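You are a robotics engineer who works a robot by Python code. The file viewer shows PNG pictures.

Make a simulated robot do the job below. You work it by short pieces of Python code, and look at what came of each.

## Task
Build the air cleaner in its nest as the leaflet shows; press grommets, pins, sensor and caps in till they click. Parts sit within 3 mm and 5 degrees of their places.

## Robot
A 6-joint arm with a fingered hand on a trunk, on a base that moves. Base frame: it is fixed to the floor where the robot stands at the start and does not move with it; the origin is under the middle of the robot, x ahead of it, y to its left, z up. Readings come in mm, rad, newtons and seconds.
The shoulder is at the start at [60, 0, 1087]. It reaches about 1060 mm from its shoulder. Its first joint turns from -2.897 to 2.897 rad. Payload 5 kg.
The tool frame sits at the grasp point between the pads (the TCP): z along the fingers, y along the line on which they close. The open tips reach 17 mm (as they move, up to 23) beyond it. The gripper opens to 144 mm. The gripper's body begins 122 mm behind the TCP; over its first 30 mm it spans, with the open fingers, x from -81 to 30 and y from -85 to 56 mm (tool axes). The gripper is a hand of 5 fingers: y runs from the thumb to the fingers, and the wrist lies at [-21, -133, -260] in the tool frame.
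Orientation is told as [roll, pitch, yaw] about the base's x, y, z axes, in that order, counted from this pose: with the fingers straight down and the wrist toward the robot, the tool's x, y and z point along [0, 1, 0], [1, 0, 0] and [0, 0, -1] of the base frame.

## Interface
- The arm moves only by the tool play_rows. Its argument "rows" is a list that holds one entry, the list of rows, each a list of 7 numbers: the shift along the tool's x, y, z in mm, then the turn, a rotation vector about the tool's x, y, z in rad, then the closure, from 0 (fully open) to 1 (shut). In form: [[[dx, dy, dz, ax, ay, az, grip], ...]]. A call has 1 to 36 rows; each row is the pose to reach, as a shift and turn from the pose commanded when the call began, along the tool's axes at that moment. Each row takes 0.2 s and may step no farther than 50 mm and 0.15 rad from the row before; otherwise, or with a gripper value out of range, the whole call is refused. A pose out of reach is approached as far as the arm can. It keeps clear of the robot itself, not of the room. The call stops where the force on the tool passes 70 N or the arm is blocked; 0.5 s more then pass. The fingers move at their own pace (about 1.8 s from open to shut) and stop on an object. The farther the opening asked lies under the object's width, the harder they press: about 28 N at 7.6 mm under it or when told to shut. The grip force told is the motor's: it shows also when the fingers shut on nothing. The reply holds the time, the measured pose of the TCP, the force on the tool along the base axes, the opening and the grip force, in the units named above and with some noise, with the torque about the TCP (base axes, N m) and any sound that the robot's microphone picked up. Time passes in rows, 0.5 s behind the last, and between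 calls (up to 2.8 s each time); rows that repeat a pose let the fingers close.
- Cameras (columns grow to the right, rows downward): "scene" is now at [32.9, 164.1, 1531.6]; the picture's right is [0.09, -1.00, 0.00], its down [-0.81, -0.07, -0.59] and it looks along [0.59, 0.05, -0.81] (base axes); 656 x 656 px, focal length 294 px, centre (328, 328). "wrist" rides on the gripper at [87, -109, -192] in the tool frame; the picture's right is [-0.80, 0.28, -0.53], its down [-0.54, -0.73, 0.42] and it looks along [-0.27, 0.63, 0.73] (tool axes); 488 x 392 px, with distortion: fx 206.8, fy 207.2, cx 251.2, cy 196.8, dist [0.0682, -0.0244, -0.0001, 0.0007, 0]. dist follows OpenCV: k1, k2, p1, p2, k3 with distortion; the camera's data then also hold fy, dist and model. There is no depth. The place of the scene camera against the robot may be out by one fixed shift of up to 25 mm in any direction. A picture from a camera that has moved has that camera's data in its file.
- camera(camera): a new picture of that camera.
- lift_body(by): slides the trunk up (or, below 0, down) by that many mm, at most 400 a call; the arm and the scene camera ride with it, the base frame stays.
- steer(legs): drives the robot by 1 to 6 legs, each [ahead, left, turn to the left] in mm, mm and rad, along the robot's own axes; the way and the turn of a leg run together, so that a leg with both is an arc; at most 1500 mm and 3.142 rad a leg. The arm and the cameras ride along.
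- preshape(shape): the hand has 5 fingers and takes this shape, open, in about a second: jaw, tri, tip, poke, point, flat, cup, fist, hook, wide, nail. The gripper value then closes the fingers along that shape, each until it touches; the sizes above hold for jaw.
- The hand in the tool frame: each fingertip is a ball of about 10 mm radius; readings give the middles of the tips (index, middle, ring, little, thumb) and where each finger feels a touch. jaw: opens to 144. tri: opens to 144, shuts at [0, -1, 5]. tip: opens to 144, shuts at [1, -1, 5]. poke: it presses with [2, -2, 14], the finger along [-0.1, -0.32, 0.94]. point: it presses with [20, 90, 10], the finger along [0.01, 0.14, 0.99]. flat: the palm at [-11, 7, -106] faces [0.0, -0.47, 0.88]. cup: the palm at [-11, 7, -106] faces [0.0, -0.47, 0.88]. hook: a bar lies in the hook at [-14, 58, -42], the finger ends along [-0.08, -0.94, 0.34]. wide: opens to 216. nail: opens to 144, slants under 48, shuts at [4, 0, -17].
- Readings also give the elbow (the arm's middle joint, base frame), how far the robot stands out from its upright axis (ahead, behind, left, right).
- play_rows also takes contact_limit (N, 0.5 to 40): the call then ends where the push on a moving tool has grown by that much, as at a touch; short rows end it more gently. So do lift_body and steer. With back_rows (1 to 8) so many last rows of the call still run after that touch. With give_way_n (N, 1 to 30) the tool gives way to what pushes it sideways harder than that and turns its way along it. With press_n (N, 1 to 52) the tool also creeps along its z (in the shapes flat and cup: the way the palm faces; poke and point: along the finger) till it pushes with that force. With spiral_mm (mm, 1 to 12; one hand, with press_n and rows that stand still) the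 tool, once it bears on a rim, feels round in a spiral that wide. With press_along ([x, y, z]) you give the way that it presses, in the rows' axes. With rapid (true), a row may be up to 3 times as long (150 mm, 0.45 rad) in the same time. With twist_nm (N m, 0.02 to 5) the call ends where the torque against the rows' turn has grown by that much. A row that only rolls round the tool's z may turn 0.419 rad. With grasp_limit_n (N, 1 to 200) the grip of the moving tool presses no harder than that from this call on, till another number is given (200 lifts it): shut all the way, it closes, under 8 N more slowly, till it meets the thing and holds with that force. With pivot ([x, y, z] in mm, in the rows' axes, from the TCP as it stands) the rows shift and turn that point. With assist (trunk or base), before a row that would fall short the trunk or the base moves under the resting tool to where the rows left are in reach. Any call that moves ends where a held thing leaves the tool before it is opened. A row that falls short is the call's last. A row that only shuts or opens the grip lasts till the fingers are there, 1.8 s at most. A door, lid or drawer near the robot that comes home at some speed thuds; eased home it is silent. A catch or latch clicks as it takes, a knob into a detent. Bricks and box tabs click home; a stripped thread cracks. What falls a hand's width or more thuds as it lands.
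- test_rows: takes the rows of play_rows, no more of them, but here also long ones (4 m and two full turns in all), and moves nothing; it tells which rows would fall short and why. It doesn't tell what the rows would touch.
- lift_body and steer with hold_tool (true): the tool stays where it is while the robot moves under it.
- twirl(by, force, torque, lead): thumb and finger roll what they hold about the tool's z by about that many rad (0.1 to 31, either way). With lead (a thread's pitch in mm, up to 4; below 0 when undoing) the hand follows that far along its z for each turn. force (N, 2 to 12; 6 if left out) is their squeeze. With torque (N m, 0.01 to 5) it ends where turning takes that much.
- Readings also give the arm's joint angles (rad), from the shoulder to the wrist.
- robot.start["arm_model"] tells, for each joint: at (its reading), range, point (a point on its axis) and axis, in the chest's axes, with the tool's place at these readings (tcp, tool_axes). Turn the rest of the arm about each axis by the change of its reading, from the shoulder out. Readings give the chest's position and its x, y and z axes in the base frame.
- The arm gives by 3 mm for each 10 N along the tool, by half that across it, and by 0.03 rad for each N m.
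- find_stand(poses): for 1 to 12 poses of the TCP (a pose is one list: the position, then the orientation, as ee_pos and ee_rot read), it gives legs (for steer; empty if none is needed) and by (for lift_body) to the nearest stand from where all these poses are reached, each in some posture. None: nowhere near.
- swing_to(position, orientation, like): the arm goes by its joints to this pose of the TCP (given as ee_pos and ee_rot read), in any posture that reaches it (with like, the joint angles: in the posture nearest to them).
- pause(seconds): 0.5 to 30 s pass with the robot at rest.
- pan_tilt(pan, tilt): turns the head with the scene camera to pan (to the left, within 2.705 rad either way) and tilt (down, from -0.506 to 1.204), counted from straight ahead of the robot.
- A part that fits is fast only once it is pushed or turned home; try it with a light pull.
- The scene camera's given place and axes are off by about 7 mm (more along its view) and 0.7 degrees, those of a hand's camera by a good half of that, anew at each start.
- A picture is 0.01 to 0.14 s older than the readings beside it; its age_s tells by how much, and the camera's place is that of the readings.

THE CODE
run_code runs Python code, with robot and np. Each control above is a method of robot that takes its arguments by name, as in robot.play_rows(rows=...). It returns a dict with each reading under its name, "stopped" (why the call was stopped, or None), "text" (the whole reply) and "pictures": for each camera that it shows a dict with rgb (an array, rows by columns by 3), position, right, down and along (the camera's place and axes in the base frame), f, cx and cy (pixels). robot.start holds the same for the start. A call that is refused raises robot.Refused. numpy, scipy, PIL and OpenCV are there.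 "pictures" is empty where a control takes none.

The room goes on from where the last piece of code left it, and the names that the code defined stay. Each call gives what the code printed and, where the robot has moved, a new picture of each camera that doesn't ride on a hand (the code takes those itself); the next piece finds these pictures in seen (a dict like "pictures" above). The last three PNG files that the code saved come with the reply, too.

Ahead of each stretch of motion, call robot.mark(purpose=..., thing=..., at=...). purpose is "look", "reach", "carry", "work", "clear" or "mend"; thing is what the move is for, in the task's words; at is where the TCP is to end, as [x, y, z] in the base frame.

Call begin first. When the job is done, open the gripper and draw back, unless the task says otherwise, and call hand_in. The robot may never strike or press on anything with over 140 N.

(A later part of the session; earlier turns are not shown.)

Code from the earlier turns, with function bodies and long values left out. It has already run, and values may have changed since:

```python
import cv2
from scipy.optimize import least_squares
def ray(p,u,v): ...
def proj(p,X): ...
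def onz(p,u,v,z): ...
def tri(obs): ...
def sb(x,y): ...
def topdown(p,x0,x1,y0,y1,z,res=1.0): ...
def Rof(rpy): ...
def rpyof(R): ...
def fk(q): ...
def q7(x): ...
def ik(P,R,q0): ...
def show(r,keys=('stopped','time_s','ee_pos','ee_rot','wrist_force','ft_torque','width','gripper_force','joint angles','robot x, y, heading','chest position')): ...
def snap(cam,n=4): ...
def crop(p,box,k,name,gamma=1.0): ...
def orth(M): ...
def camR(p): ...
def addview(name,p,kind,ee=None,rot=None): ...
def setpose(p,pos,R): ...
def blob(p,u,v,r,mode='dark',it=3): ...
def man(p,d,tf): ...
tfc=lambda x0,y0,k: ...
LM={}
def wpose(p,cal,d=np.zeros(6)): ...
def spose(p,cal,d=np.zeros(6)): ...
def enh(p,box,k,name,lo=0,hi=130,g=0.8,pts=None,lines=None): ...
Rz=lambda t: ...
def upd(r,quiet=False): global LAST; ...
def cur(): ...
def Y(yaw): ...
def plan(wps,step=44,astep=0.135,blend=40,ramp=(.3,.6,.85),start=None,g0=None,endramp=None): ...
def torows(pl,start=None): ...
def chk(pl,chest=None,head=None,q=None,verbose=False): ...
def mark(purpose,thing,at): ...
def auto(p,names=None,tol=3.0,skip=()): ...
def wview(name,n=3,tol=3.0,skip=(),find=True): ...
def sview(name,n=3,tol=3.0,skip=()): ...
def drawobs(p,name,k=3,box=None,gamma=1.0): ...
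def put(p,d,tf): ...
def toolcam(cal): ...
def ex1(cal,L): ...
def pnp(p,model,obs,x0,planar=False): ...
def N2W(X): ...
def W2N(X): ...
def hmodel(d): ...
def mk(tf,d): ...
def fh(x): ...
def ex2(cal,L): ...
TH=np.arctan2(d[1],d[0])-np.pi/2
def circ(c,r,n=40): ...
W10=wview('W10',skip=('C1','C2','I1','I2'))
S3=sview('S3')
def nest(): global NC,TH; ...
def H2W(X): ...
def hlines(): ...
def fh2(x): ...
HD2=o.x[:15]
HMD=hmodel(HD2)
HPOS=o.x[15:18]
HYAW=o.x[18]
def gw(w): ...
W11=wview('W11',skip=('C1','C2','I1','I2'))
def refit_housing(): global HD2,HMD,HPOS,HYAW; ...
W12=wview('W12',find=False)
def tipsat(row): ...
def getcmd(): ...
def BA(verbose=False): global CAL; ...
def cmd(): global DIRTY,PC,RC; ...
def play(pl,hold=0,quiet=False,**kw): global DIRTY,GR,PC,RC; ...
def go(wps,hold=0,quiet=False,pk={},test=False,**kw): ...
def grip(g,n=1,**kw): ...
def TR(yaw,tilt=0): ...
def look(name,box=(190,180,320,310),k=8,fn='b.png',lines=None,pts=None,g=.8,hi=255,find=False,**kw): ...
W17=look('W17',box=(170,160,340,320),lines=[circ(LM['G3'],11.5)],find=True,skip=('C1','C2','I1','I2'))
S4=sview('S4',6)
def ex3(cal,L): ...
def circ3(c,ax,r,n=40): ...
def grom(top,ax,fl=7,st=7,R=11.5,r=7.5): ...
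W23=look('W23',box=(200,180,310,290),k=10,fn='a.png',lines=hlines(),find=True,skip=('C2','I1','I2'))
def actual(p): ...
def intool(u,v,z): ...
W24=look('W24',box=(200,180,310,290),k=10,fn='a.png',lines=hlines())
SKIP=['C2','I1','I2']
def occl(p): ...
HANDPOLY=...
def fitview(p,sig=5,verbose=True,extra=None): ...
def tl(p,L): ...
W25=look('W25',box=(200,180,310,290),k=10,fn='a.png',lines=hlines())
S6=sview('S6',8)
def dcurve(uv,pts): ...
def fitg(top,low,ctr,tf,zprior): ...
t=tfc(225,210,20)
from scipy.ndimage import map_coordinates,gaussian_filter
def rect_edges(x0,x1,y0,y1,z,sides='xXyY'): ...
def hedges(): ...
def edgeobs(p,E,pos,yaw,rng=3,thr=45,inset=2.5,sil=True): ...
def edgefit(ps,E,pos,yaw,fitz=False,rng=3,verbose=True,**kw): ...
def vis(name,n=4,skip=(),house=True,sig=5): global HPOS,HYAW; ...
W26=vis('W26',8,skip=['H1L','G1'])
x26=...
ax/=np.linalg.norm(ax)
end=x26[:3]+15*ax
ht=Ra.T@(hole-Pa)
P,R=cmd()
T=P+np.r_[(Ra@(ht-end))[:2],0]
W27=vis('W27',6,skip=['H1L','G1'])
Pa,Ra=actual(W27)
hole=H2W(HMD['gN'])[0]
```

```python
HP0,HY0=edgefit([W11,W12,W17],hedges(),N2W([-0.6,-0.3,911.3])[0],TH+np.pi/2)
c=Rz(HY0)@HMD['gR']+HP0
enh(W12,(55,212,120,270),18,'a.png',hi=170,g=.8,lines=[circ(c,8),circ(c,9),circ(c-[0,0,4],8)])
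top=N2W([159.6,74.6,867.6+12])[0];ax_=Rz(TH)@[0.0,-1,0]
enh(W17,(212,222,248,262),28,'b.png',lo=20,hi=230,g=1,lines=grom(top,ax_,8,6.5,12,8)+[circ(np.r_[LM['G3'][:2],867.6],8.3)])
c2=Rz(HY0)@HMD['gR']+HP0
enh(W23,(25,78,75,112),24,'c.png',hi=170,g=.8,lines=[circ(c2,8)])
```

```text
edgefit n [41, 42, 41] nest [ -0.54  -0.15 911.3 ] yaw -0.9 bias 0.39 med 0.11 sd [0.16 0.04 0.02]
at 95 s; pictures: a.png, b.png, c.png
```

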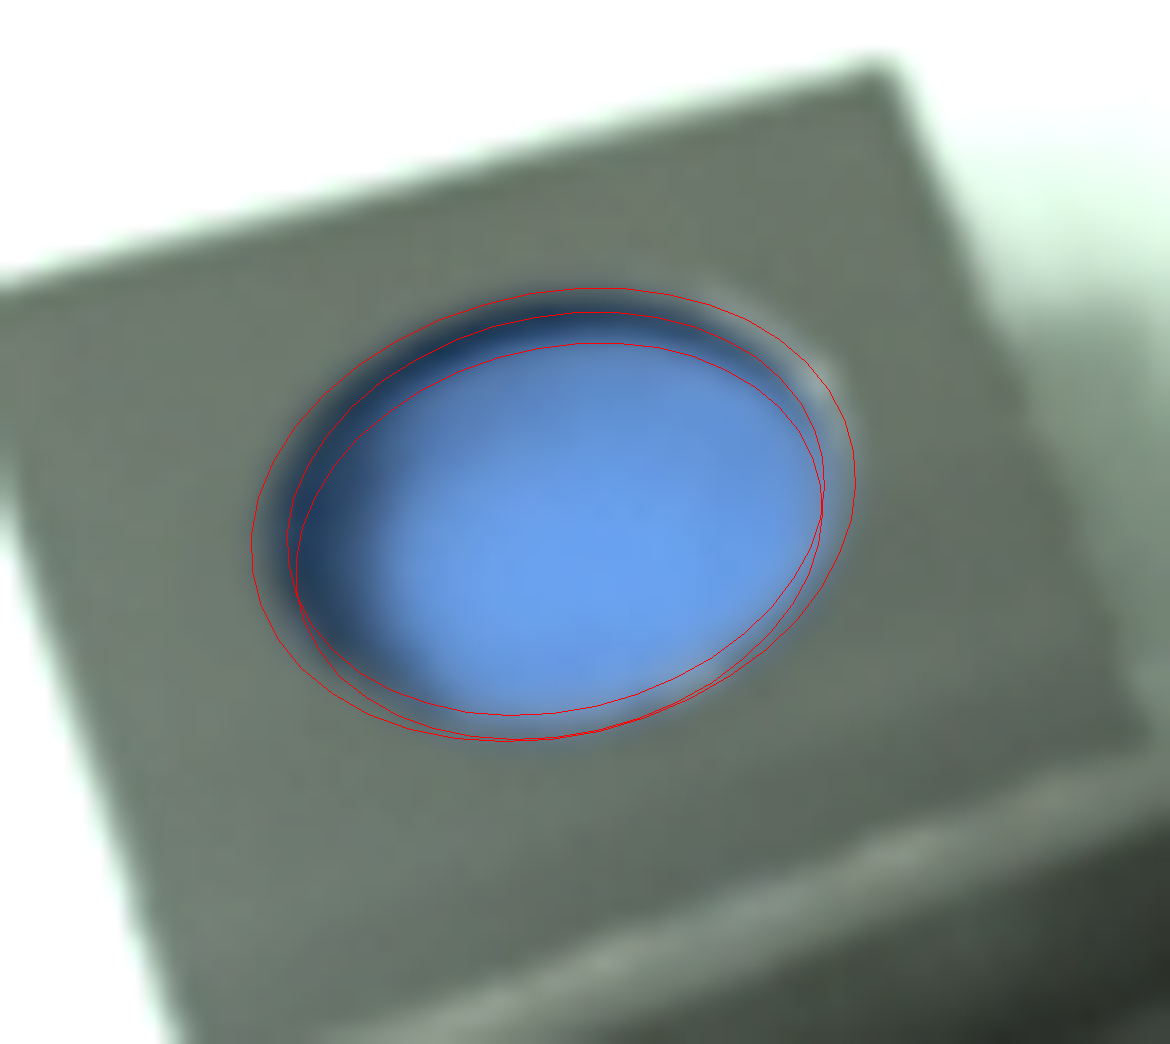

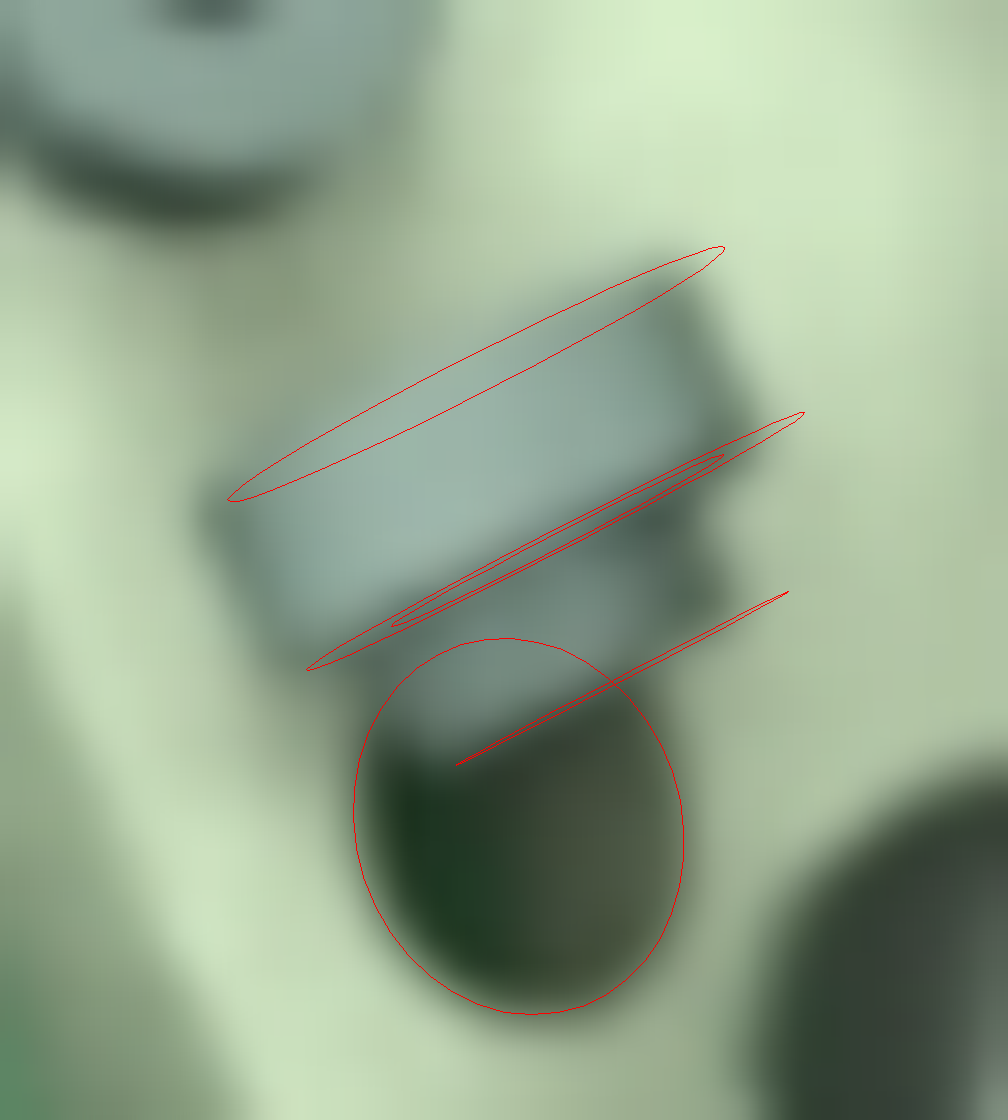

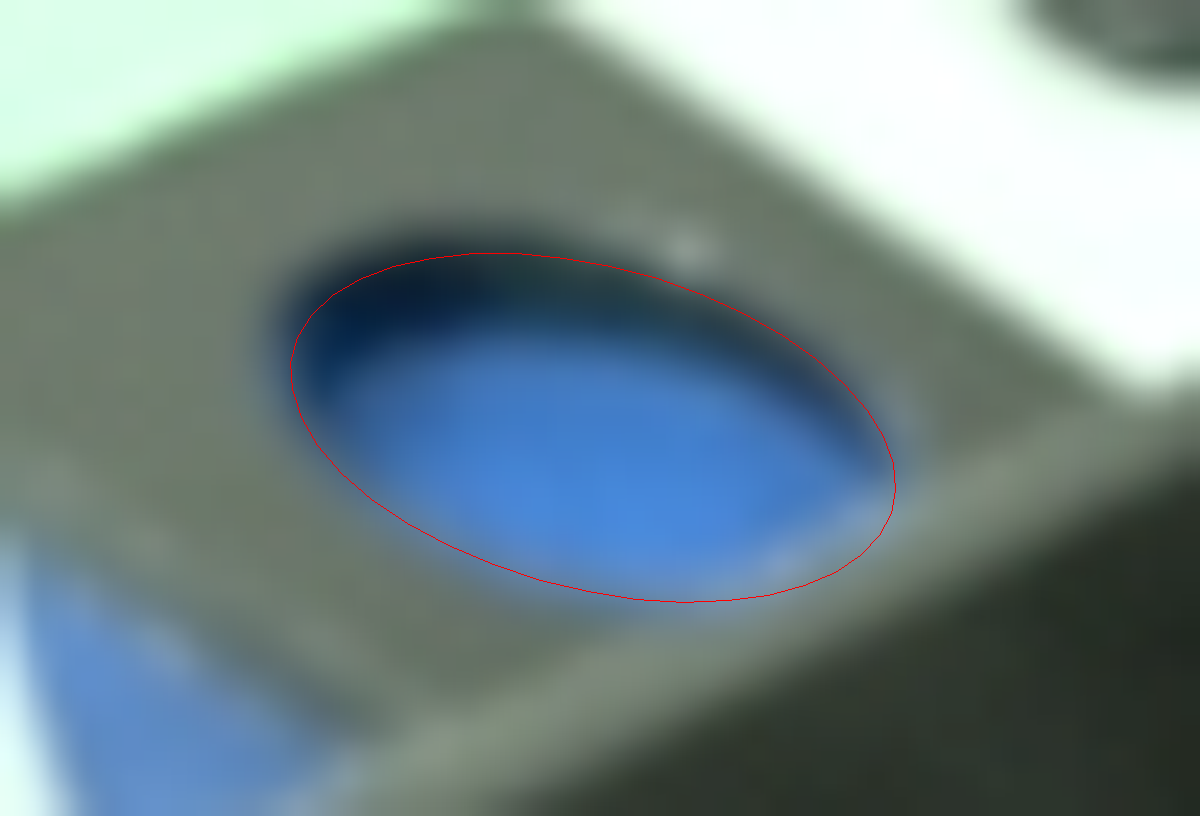

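```python
P,R=cmd();print(P,Pa)
T=np.r_[Pa[:2]+Ra[:2,:2]@[-0.3,1.9],P[2]]
play([(P+(T-P)*k,R,1.0) for k in (.33,.66,1,1,1,1,1,1)],press_n=3)
W28=vis('W28',6,skip=['H1L','G1'])
Pa,Ra=actual(W28);hole=H2W(HMD['gN'])[0];print('hole in tool',Ra.T@(hole-Pa))
enh(W28,(225,210,275,260),20,'a.png',hi=150,g=.8,lines=[circ(hole,8.5)])
```

```text
[523.05 255.32 893.16] [524.05 256.38 892.81]
t 97.1 pos [526.7, 256.2, 890.3] rot [0.001, -0.004, 0.285] F [-2.2, 0.3, 3.5] T [0.0, -0.01, 0.0] w 13.9 gf 11.5 q [-0.318, -0.417, 0.0, 2.402, -0.553, 0.658, 0.435] chest z 940.4  
  >> ['mean force: [-1.13, 0.73, 1.91]', 'touch: [[4.2, 8.9, -12.1], -, -, -, [2.4, -13.5, -8.2]]', "joints allow a turn about the tool's z of: [3.665, 0.0]"]
   err [ 0.74 -0.43 -2.86] [-1.42 -0.97 -2.2 ] tips [3.5, 16.7, -15.2] [3.1, -21.3, -17.4]
W28 ['NFL', 'NNR', 'H1R', 'H2L', 'P1', 'P2', 'P3', 'P4', 'B1', 'B2', 'B3', 'G2'] d [0.19 1.32 0.62] [-0.7  -1.42  0.23] rms 0.19 bad [] actual-cmd [0.55 0.91 1.84]
edgefit n [120] nest [ -0.41  -0.7  911.3 ] yaw 14.7 bias 0.43 med 0.13 sd [0.1  0.06 0.02]
hole in tool [ 4.95 -1.88  0.66]
at 97 s; pictures: scene, a.png
```

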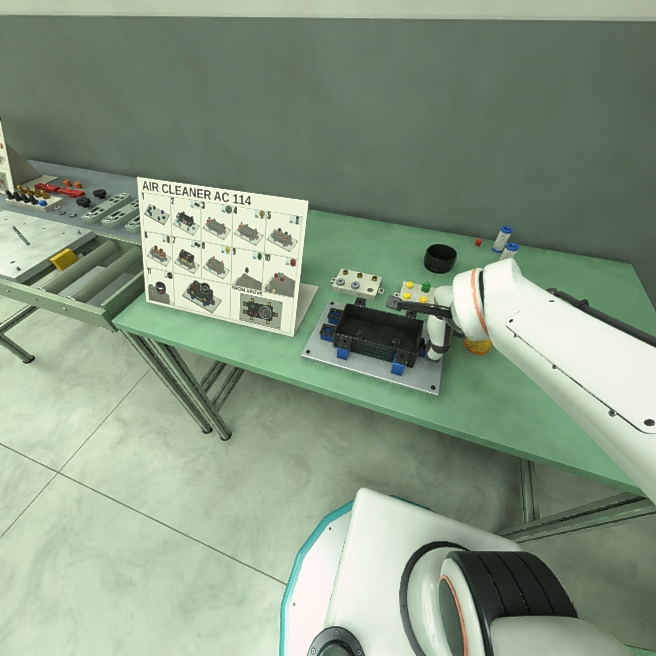

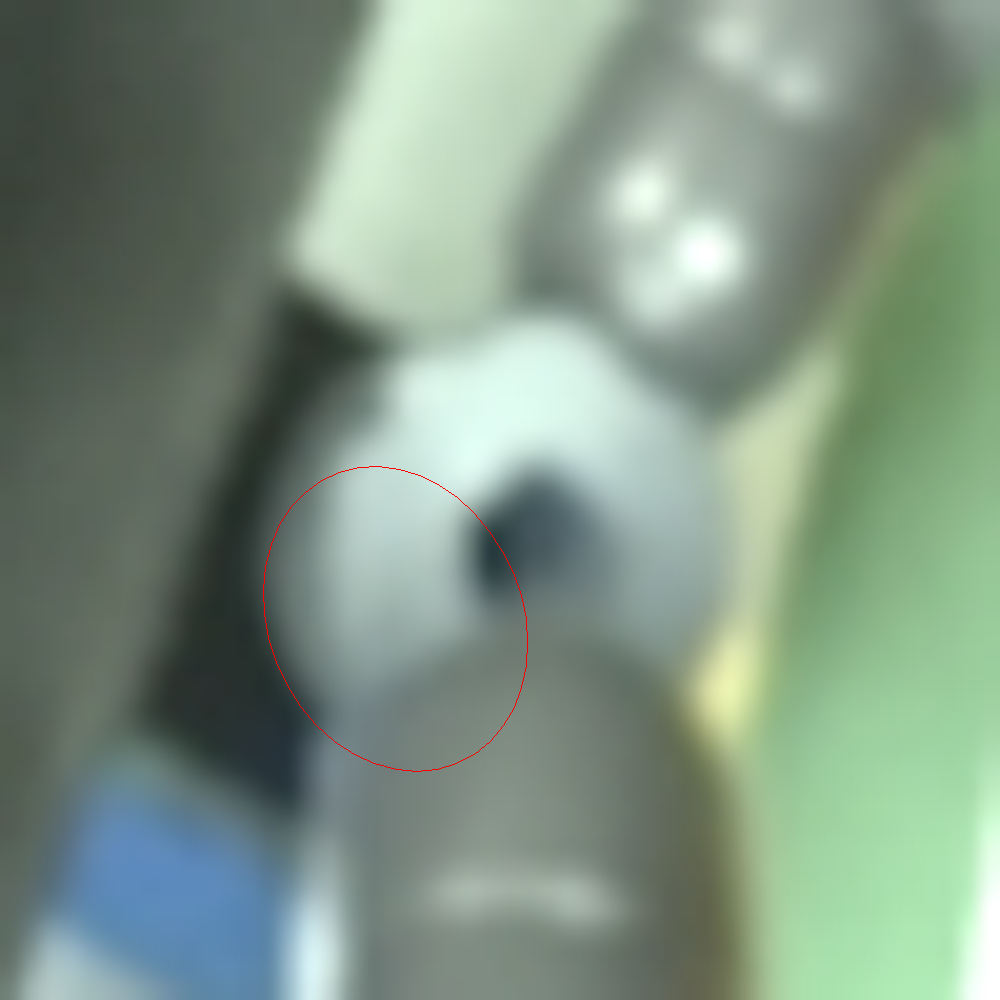

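```python
P,R=cmd()
T=P+np.r_[-R[:2,1]*0.5,1.0]
play([(T,R,gw(22)),(T,R,gw(28)),(T,R,gw(33)),(T,R,gw(33))])
W29=vis('W29',6,skip=['H1L','G1'])
Pa,Ra=actual(W29);hole=H2W(HMD['gN'])[0];print('hole in tool',Ra.T@(hole-Pa))
enh(W29,(225,210,275,260),20,'a.png',hi=150,g=.8,lines=[circ(hole+[0,0,8],12),circ(hole+[0,0,8],4),circ(hole,12)])
enh(W29,(225,210,275,260),20,'b.png',hi=150,g=.8)
```

```text
t 99.2 pos [526.1, 256.5, 889.0] rot [0.0, -0.004, 0.285] F [-1.0, -0.6, 0.8] T [-0.02, 0.02, 0.0] w 32.5 gf 0.1 q [-0.319, -0.419, 0.0, 2.405, -0.557, 0.658, 0.44] chest z 940.4  
  >> ['mean force: [-0.13, -0.02, -0.05]', "joints allow a turn about the tool's z of: [3.665, 0.0]"]
   err [ 0.24  0.02 -1.08] [-2.1  -1.23 -2.1 ] tips [2.9, 26.5, -16.3] [3.5, -27.9, -18.9]
W29 ['NFL', 'NNR', 'H1R', 'H2L', 'P1', 'P2', 'P3', 'P4', 'B1', 'B2', 'B3', 'G2'] d [-0.07  0.92  0.5 ] [-0.44 -1.2   0.27] rms 0.17 bad [] actual-cmd [ 0.16  0.94 -0.57]
edgefit n [120] nest [ -0.49  -0.68 911.3 ] yaw 12.8 bias 0.42 med 0.14 sd [0.11 0.07 0.02]
hole in tool [ 4.83 -1.31 -0.75]
at 99 s; pictures: scene, a.png, b.png
```

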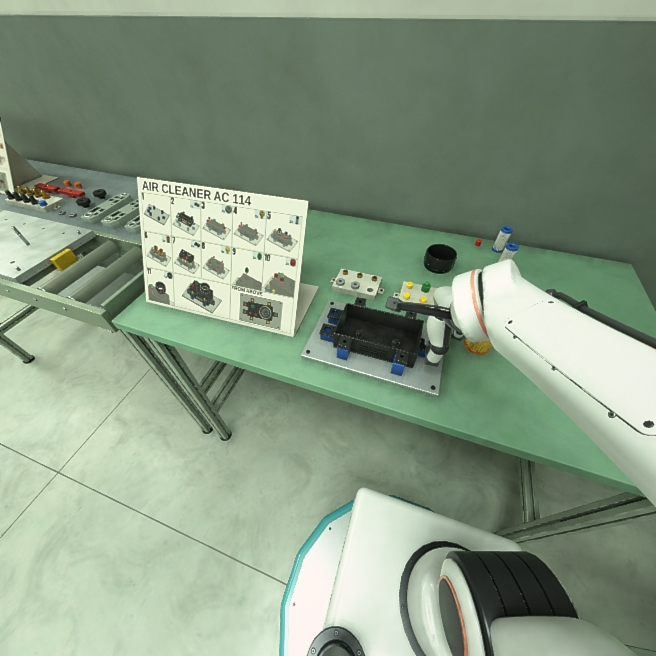

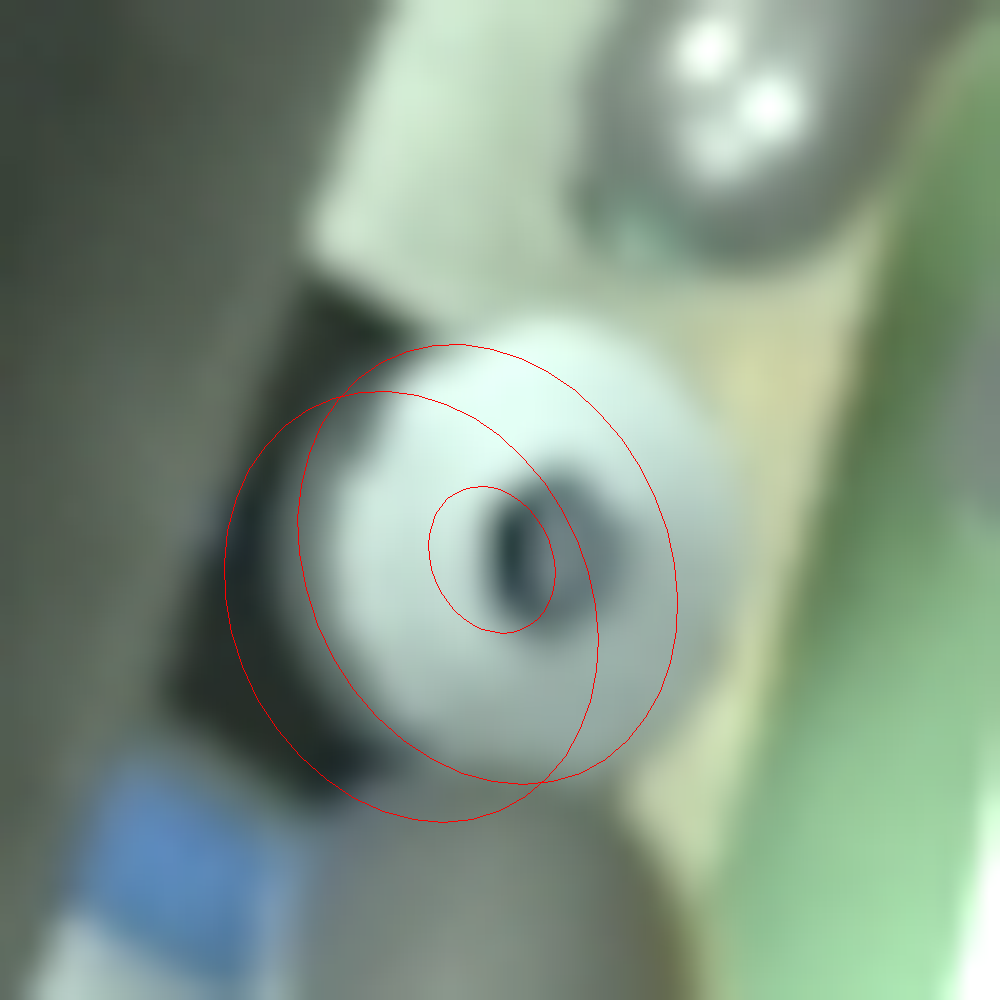

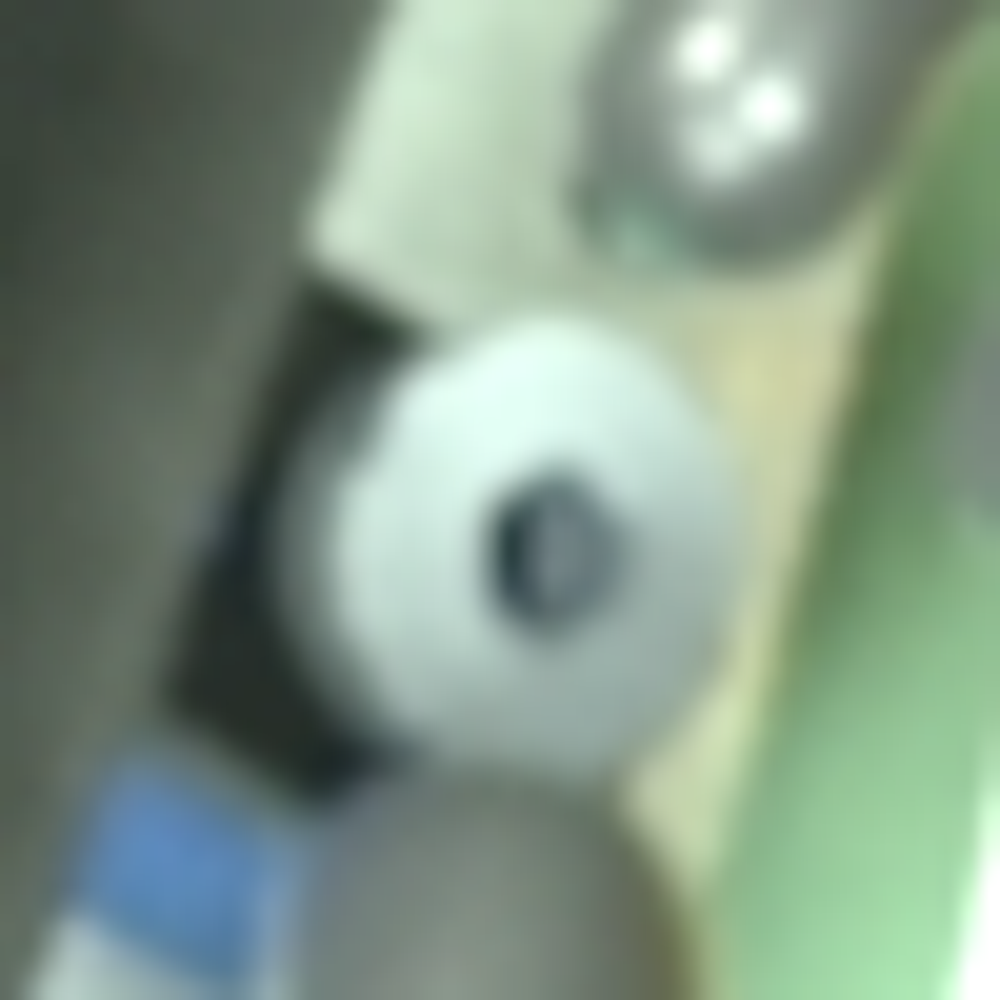

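```python
x29=fitg([(335,560),(350,460),(420,365),(550,312),(690,400),(752,540),(720,680),(640,775),(400,720)],[(272,550),(300,440),(310,690)],(555,555),t,-15)
P,R=cmd()
T=np.r_[(hole-R@[4.2,-1.0,0])[:2],904]
mark('work','grommet',T-[0,0,10])
play([(P+[0,0,6],R,gw(33)),(T-[0,0,2],R,gw(33)),(T+[0,0,1],R,gw(24)),(T+[0,0,1],R,1.0)],hold=2,grasp_limit_n=200)
go([(T-[0,0,12],None)],pk=dict(step=2.5,ramp=(1,)),contact_limit=4)
W30=vis('W30',3,skip=['H1L','G1'])
enh(W30,(215,200,285,270),14,'a.png',hi=150,g=.8,lines=[circ(hole+[0,0,8],12),circ(hole,12)])
```

```text
[  4.59  -2.85 -15.     0.03   0.25  12.29] [ 0.18  0.16  0.16  0.25  0.28  0.07  0.26  0.06  0.07  0.06  0.09  0.13 -0.35 -0.15 -0.  ]
t 102.0 pos [525.9, 257.9, 904.2] rot [0.0, -0.004, 0.285] F [0.4, 0.2, 0.3] T [0.02, 0.01, 0.0] w 0.1 gf 27.7 q [-0.325, -0.431, 0.0, 2.377, -0.552, 0.703, 0.41] chest z 940.4  
  >> ['mean force: [0.06, -0.29, 0.13]', "joints allow a turn about the tool's z of: [3.665, 0.0]"]
   err [ 0.34 -0.04 -0.8 ] [-2.1  -1.23 -2.1 ] tips [5.7, 5.6, -15.9] [2.7, -9.0, -18.6]
t 103.4 pos [526.9, 258.1, 901.0] rot [0.001, -0.004, 0.285] F [-0.1, -0.1, 1.9] T [0.04, -0.02, -0.01] w 0.1 gf 28.2 q [-0.321, -0.426, 0.0, 2.382, -0.55, 0.691, 0.414] chest z 940.3 STOP stopped in row 5: the force on the tool changed by as much as was asked; the commanded pose now lies on the row's line, as far along as the tool got
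  >> ["joints allow a turn about the tool's z of: [3.665, 0.0]", "stopped in row 5: the force on the tool changed by as much as was asked; the commanded pose now lies on the row's line, as far along as the tool got"]
   err [1.34 0.16 9.  ] [-1.14 -0.95 -2.09] tips [5.7, 5.6, -15.9] [2.7, -9.0, -18.6]
W30 ['NFL', 'NNR', 'H1R', 'H2L', 'P1', 'P2', 'P3', 'P4', 'B1', 'B2', 'B3', 'G2'] d [0.15 0.69 0.13] [-0.54 -1.06 -0.07] rms 0.14 bad [] actual-cmd [1.46 0.59 0.7 ]
edgefit n [120] nest [ -0.25  -0.71 911.3 ] yaw 12.4 bias 0.40 med 0.17 sd [0.12 0.07 0.02]
at 103 s; pictures: scene, a.png
```

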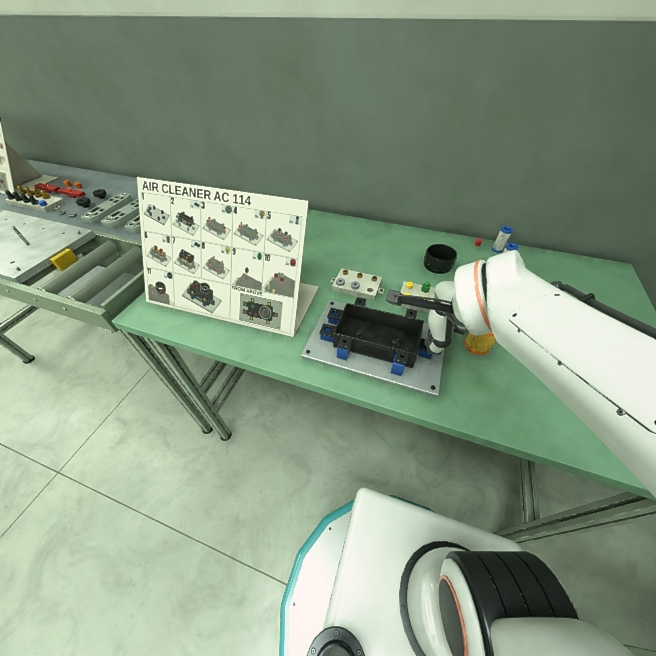

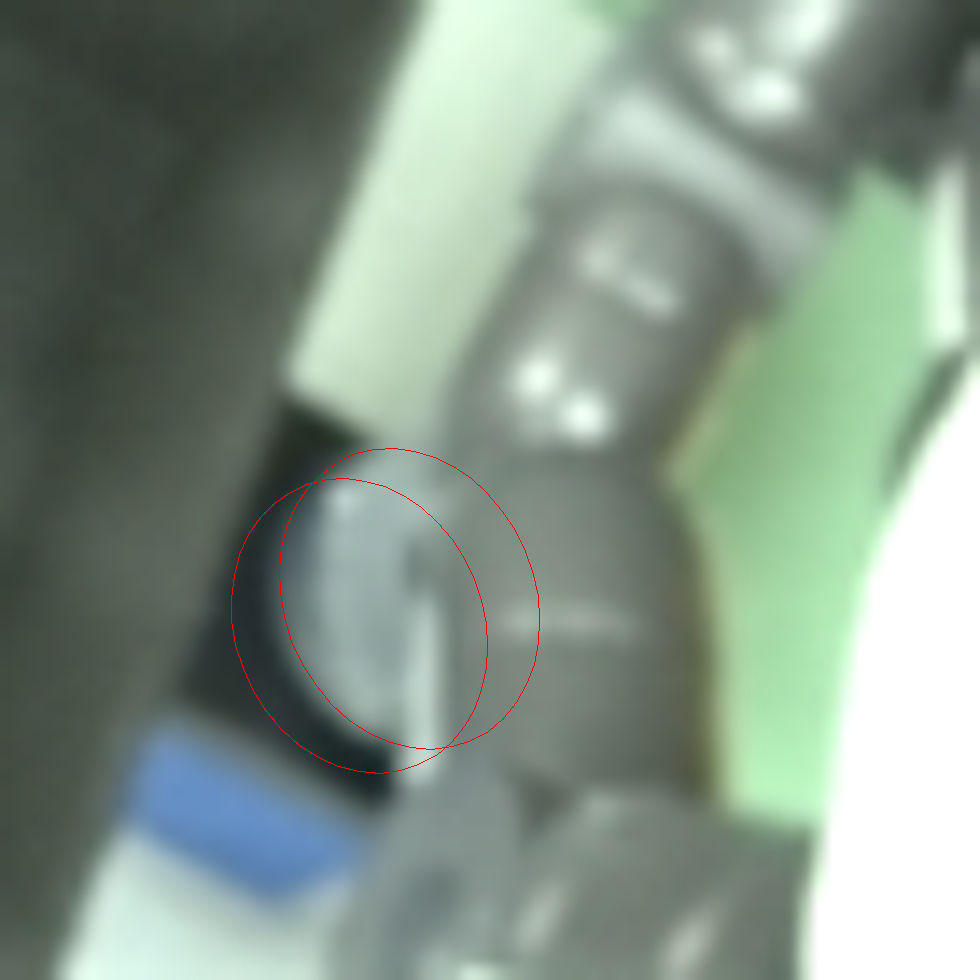

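```python
P,R=cmd()
play([(P,R,1.0)]*8,press_n=20)
W31=vis('W31',3,skip=['H1L','G1'])
enh(W31,(215,200,285,270),14,'a.png',hi=150,g=.8,lines=[circ(hole+[0,0,8],12),circ(hole,12)])
```

```text
t 105.2 pos [529.1, 258.8, 898.1] rot [0.007, -0.017, 0.284] F [3.8, -0.7, 19.7] T [0.18, -0.02, -0.03] w 0.1 gf 27.6 q [-0.318, -0.422, 0.0, 2.391, -0.55, 0.661, 0.431] chest z 940.5  
  >> ['mean force: [3.15, -0.42, 15.38]', "joints allow a turn about the tool's z of: [3.665, 0.0]"]
   err [ 3.5   0.6  -2.32] [  8.12 -11.63  -3.02] tips [6.0, 4.7, -18.6] [2.0, -8.1, -20.1]
W31 ['NFL', 'NNR', 'H1R', 'H2L', 'P1', 'P2', 'P3', 'P4', 'B1', 'B2', 'B3', 'G2'] d [0.3  1.19 0.51] [-0.6  -0.12  1.7 ] rms 0.16 bad [] actual-cmd [ 2.93  1.71 11.17]
edgefit n [120] nest [ -0.37  -0.38 911.3 ] yaw 6.2 bias 0.68 med 0.14 sd [0.12 0.08 0.02]
at 105 s; pictures: scene, a.png
```

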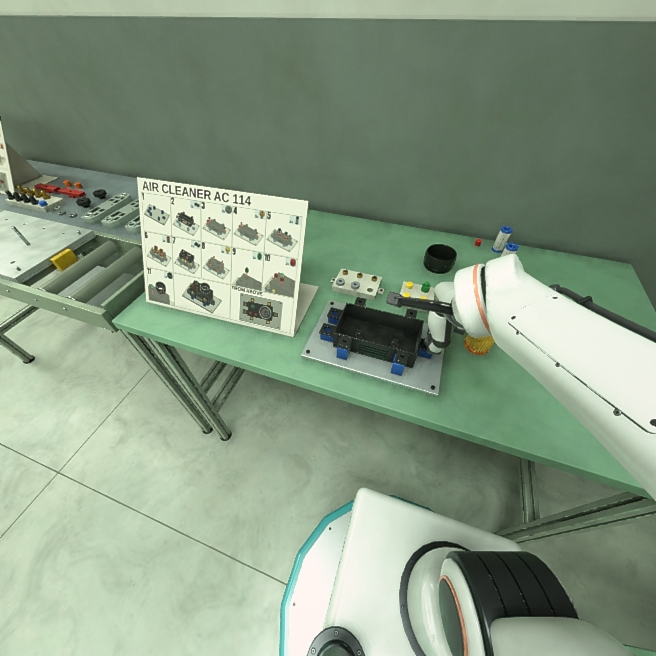

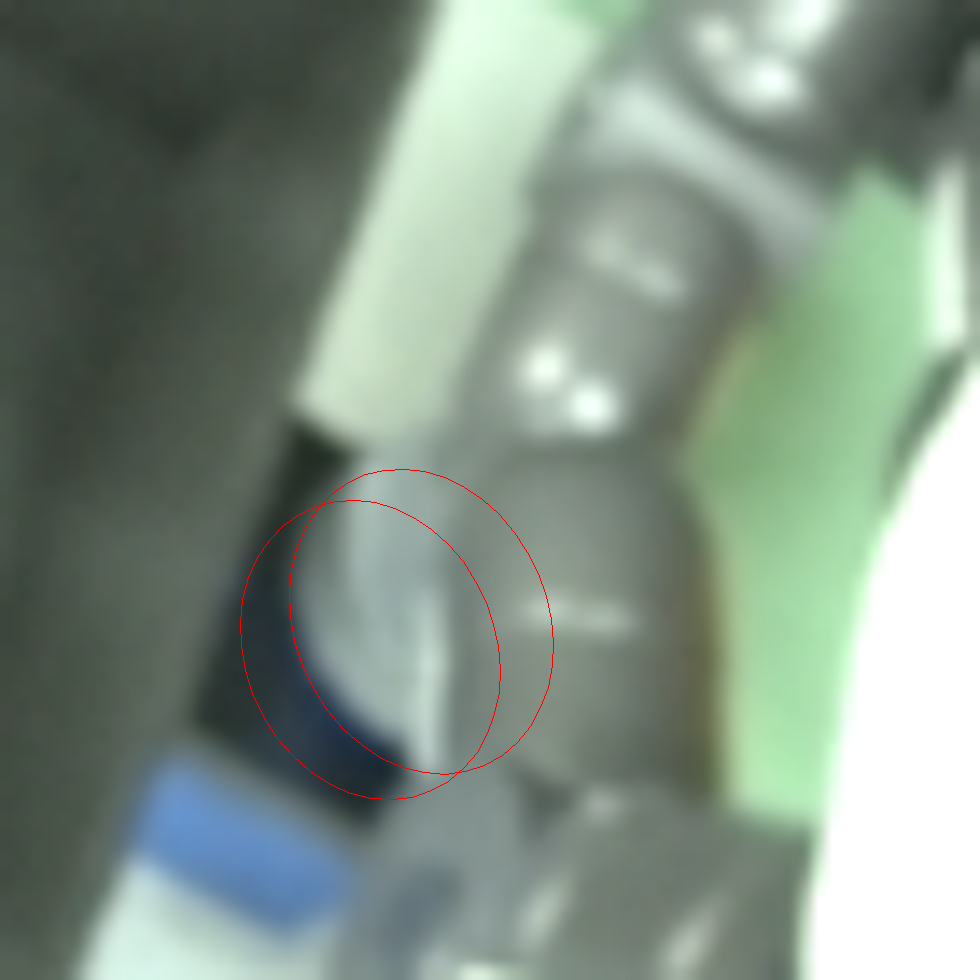

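```python
P,R=cmd();print(P)
T=np.r_[P[:2]+R[:2,:2]@[0,2],906]
mark('mend','grommet',T)
play([(np.r_[P[:2],895],R,1.0),(np.r_[P[:2],902],R,1.0),(T,R,gw(14)),(T,R,gw(28)),(T,R,gw(38))],hold=2)
W32=vis('W32',8,skip=['H1L','G1'])
Pa,Ra=actual(W32);hole=H2W(HMD['gN'])[0];print('hole in tool',Ra.T@(hole-Pa))
enh(W32,(215,210,270,265),18,'a.png',hi=150,g=.8,lines=[circ(hole,8.6)])
enh(W32,(215,210,270,265),18,'b.png',hi=110,g=.8)
S7=sview('S7',8)
enh(S7,(405,305,455,365),18,'c.png',hi=200,g=.8,lines=[circ(hole,8)])
```

```text
[526.48 258.27 887.45]
t 107.7 pos [529.5, 259.7, 906.0] rot [-0.001, -0.006, 0.284] F [-0.1, 0.3, 0.2] T [-0.02, -0.03, 0.01] w 35.0 gf 0.1 q [-0.319, -0.422, 0.0, 2.363, -0.545, 0.707, 0.396] chest z 940.4  
  >> ['mean force: [-0.15, -0.01, -0.09]', "joints allow a turn about the tool's z of: [3.665, 0.0]"]
   err [1.11 0.86 0.  ] [-2.54 -3.32 -3.11] tips [3.3, 30.0, -15.7] [2.5, -29.8, -18.7]
W32 ['NFL', 'NNR', 'H1R', 'H2L', 'P1', 'P2', 'P3', 'P4', 'B1', 'B2', 'B3', 'G2'] d [0.27 0.41 1.26] [ 0.   -0.37  0.64] rms 0.15 bad [] actual-cmd [1.37 1.27 1.26]
edgefit n [120] nest [ -0.63  -0.69 911.3 ] yaw 12.7 bias 0.38 med 0.13 sd [0.11 0.07 0.02]
hole in tool [ 3.29 -5.9  16.98]
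S7 ['NFL', 'NNL', 'NNR', 'H1L', 'H1R', 'P4', 'B1', 'B2', 'B3', 'C2', 'I2', 'G1', 'G2']
at 108 s; pictures: scene, a.png, b.png, c.png
```

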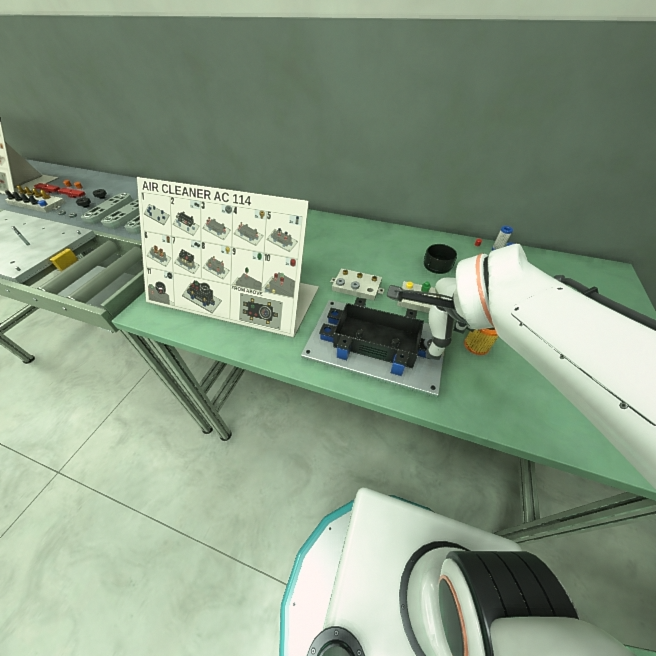

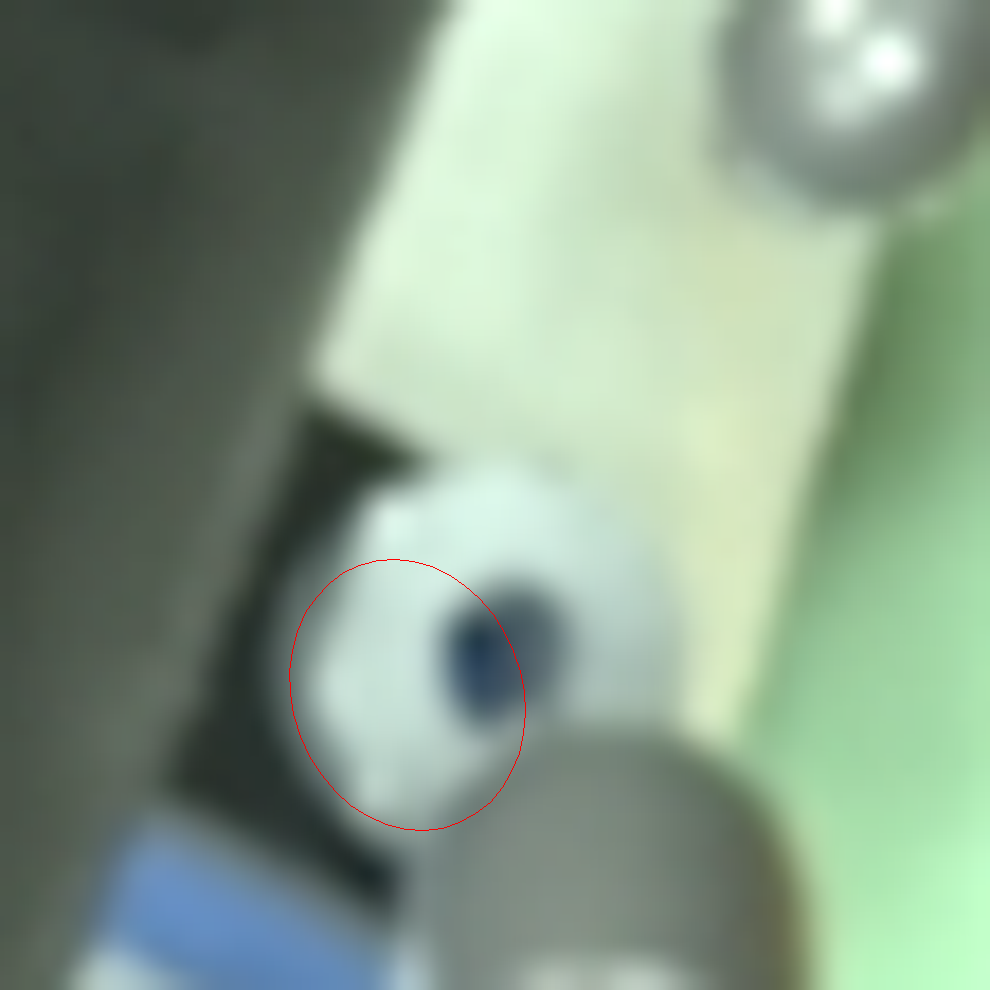

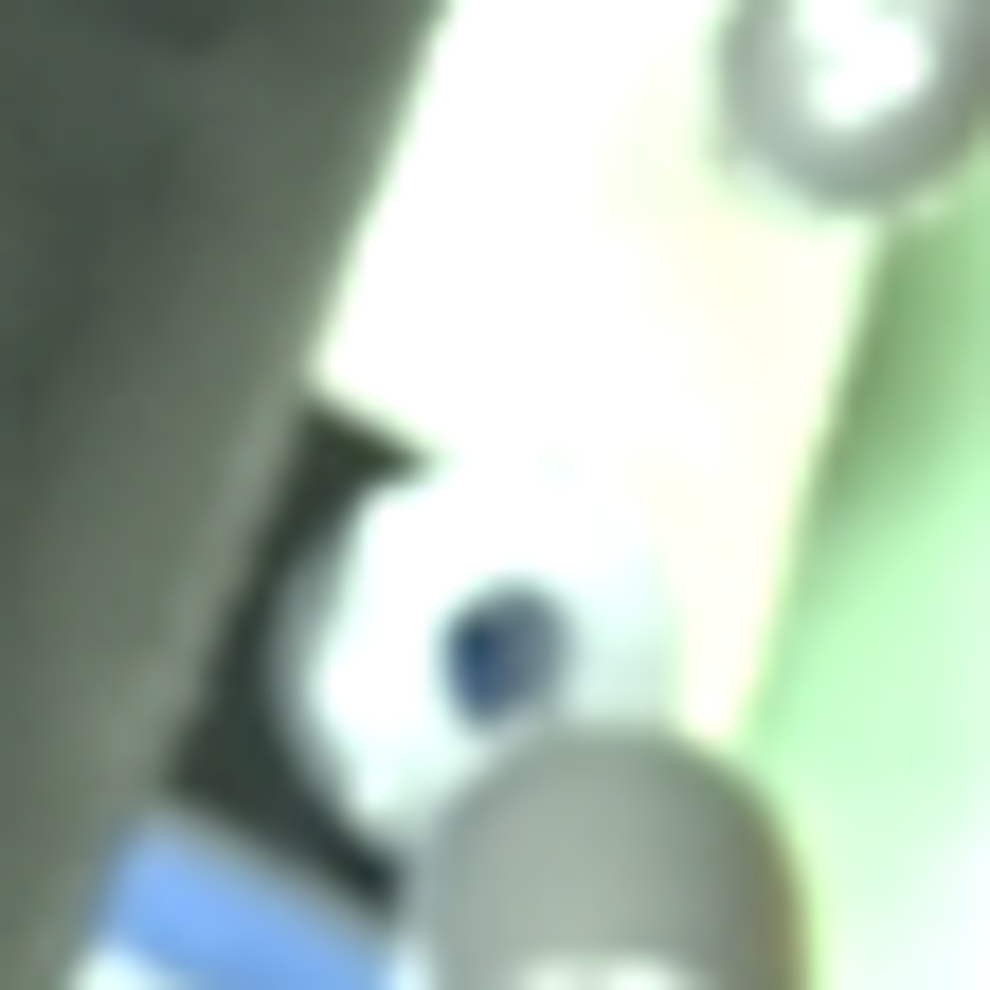

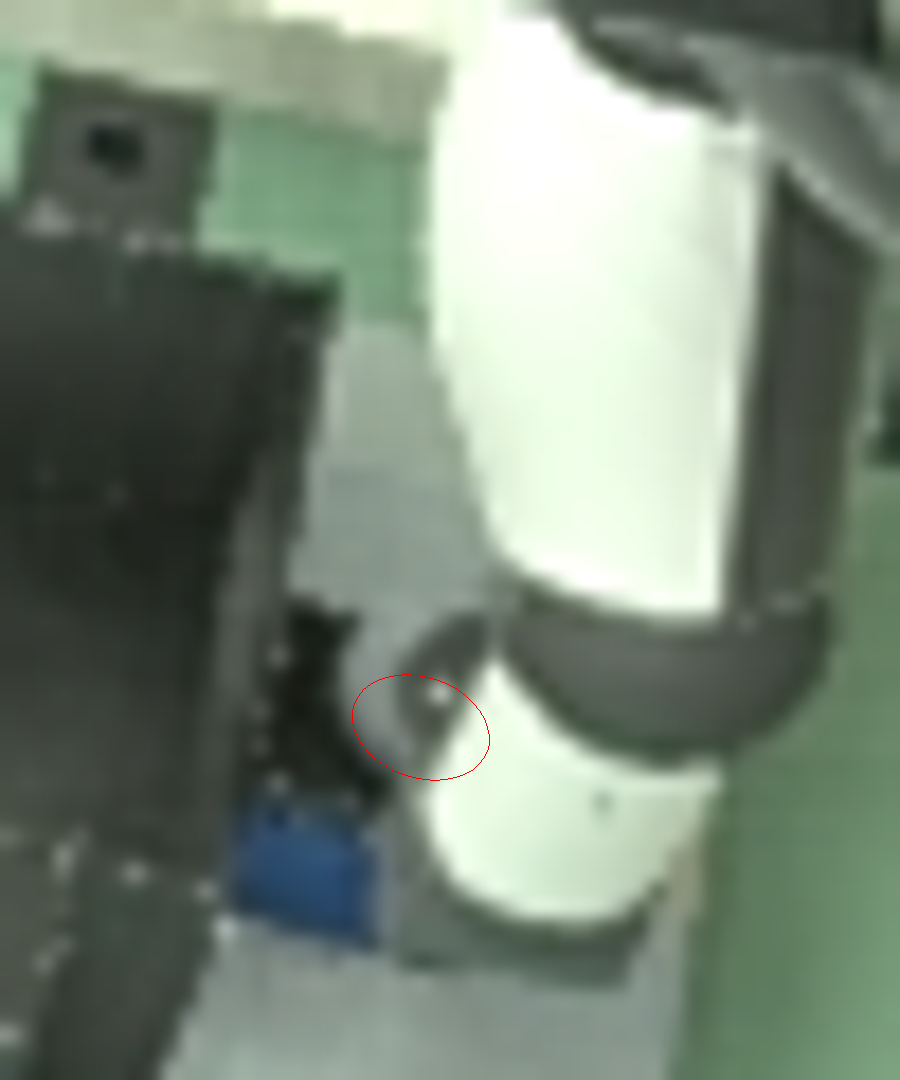

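```python
t=tfc(215,210,18);ht=Ra.T@(hole-Pa)
for h in (13,14.3,15.5):
    x_=fitg([(310,680),(325,590),(375,505),(500,458),(620,515),(685,630),(675,710),(350,790)],[(268,650),(290,570),(290,780)],(505,655),t,ht[2]-h)
    ax=np.r_[x_[3:5],1];ax/=np.linalg.norm(ax);print(h,'top-hole',x_[:3]-ht,'end-hole',x_[:3]+14.5*ax-ht)
ax=np.r_[x29[3:5],1];ax/=np.linalg.norm(ax);print(x29[:3]+14.5*ax-np.array([4.83,-1.31,-.75]))
```

```text
[ 3.52 -7.39  3.97 -0.05  0.2  12.34] [ 0.18  0.15  0.08  0.17  0.18  0.28  0.25  0.17  0.05  0.04  0.2  -0.26  0.34 -0.  ]
13 top-hole [  0.22  -1.49 -13.  ] end-hole [-0.42  1.37  1.2 ]
[ 4.06 -8.07  2.67 -0.04  0.21 12.25] [ 0.19  0.13  0.06  0.18  0.19  0.28  0.23  0.16  0.06  0.02  0.2  -0.26  0.34 -0.  ]
14.3 top-hole [  0.77  -2.17 -14.3 ] end-hole [ 0.18  0.77 -0.11]
[ 4.58 -8.7   1.47 -0.05  0.21 12.16] [ 0.18  0.14  0.07  0.17  0.19  0.28  0.24  0.17  0.05  0.03  0.2  -0.26  0.33 -0.  ]
15.5 top-hole [  1.29  -2.8  -15.5 ] end-hole [ 0.63  0.12 -1.31]
[ 0.13  1.97 -0.18]
at 108 s; pictures: none, as the robot has not moved
```

```python
P,R=cmd()
T=np.r_[(hole-R@[4.4,-2.6,0])[:2],905]-np.r_[0.6,0.6,0]
mark('work','grommet',T-[0,0,8])
play([(T,R,gw(25)),(T,R,1.0)],hold=2,quiet=True,grasp_limit_n=12)
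play([(T-[0,0,z],R,1.0) for z in (2,4,5.5,5.5,5.5)],press_n=5)
P,R=cmd();D=R@[0,-1,0];D[2]=0
play([(P+D*k,R,1.0) for k in (.5,1,1.5,2,2.5,3,3.5,3.5,3.5)],press_n=5)
W33=vis('W33',3,skip=['H1L','G1'])
Pa,Ra=actual(W33);hole=H2W(HMD['gN'])[0];print('hole in tool',Ra.T@(hole-Pa))
enh(W33,(215,200,285,270),14,'a.png',hi=150,g=.8,lines=[circ(hole+[0,0,8],12),circ(hole,12)])
```

```text
t 111.6 pos [528.2, 258.8, 899.1] rot [0.002, -0.008, 0.283] F [0.6, -1.0, 5.4] T [0.07, 0.01, 0.0] w 0.0 gf 12.0 q [-0.321, -0.424, 0.0, 2.382, -0.55, 0.684, 0.419] chest z 940.4  
  >> ['mean force: [0.31, -0.32, 5.56]', "joints allow a turn about the tool's z of: [3.665, 0.0]"]
   err [ 1.79  1.25 -0.4 ] [ 0.9  -4.4  -4.09] tips [6.0, 5.0, -17.0] [3.4, -9.8, -18.2]
t 113.7 pos [523.8, 256.5, 894.4] rot [0.0, -0.007, 0.283] F [0.9, -1.4, 3.7] T [0.02, 0.02, 0.04] w 0.0 gf 12.0 q [-0.326, -0.428, 0.0, 2.4, -0.557, 0.675, 0.436] chest z 940.4  
  >> ['mean force: [0.64, -0.27, 3.67]', "joints allow a turn about the tool's z of: [3.665, 0.0]", 'heard: snap']
   err [ 0.   -0.36 -3.2 ] [-1.36 -4.08 -4.14] tips [6.7, 6.6, -16.5] [3.4, -9.8, -18.2]
W33 ['NFL', 'NNR', 'H1R', 'H2L', 'P1', 'P2', 'P3', 'P4', 'B1', 'B2', 'B3', 'G2'] d [0.5  1.92 0.54] [-0.21 -0.26  0.43] rms 0.17 bad [] actual-cmd [0.54 1.7  2.25]
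edgefit n [121] nest [ -0.54  -0.5  911.3 ] yaw 9.8 bias 0.39 med 0.13 sd [0.11 0.07 0.02]
hole in tool [ 3.55 -0.34  4.69]
at 114 s; pictures: scene, a.png
```

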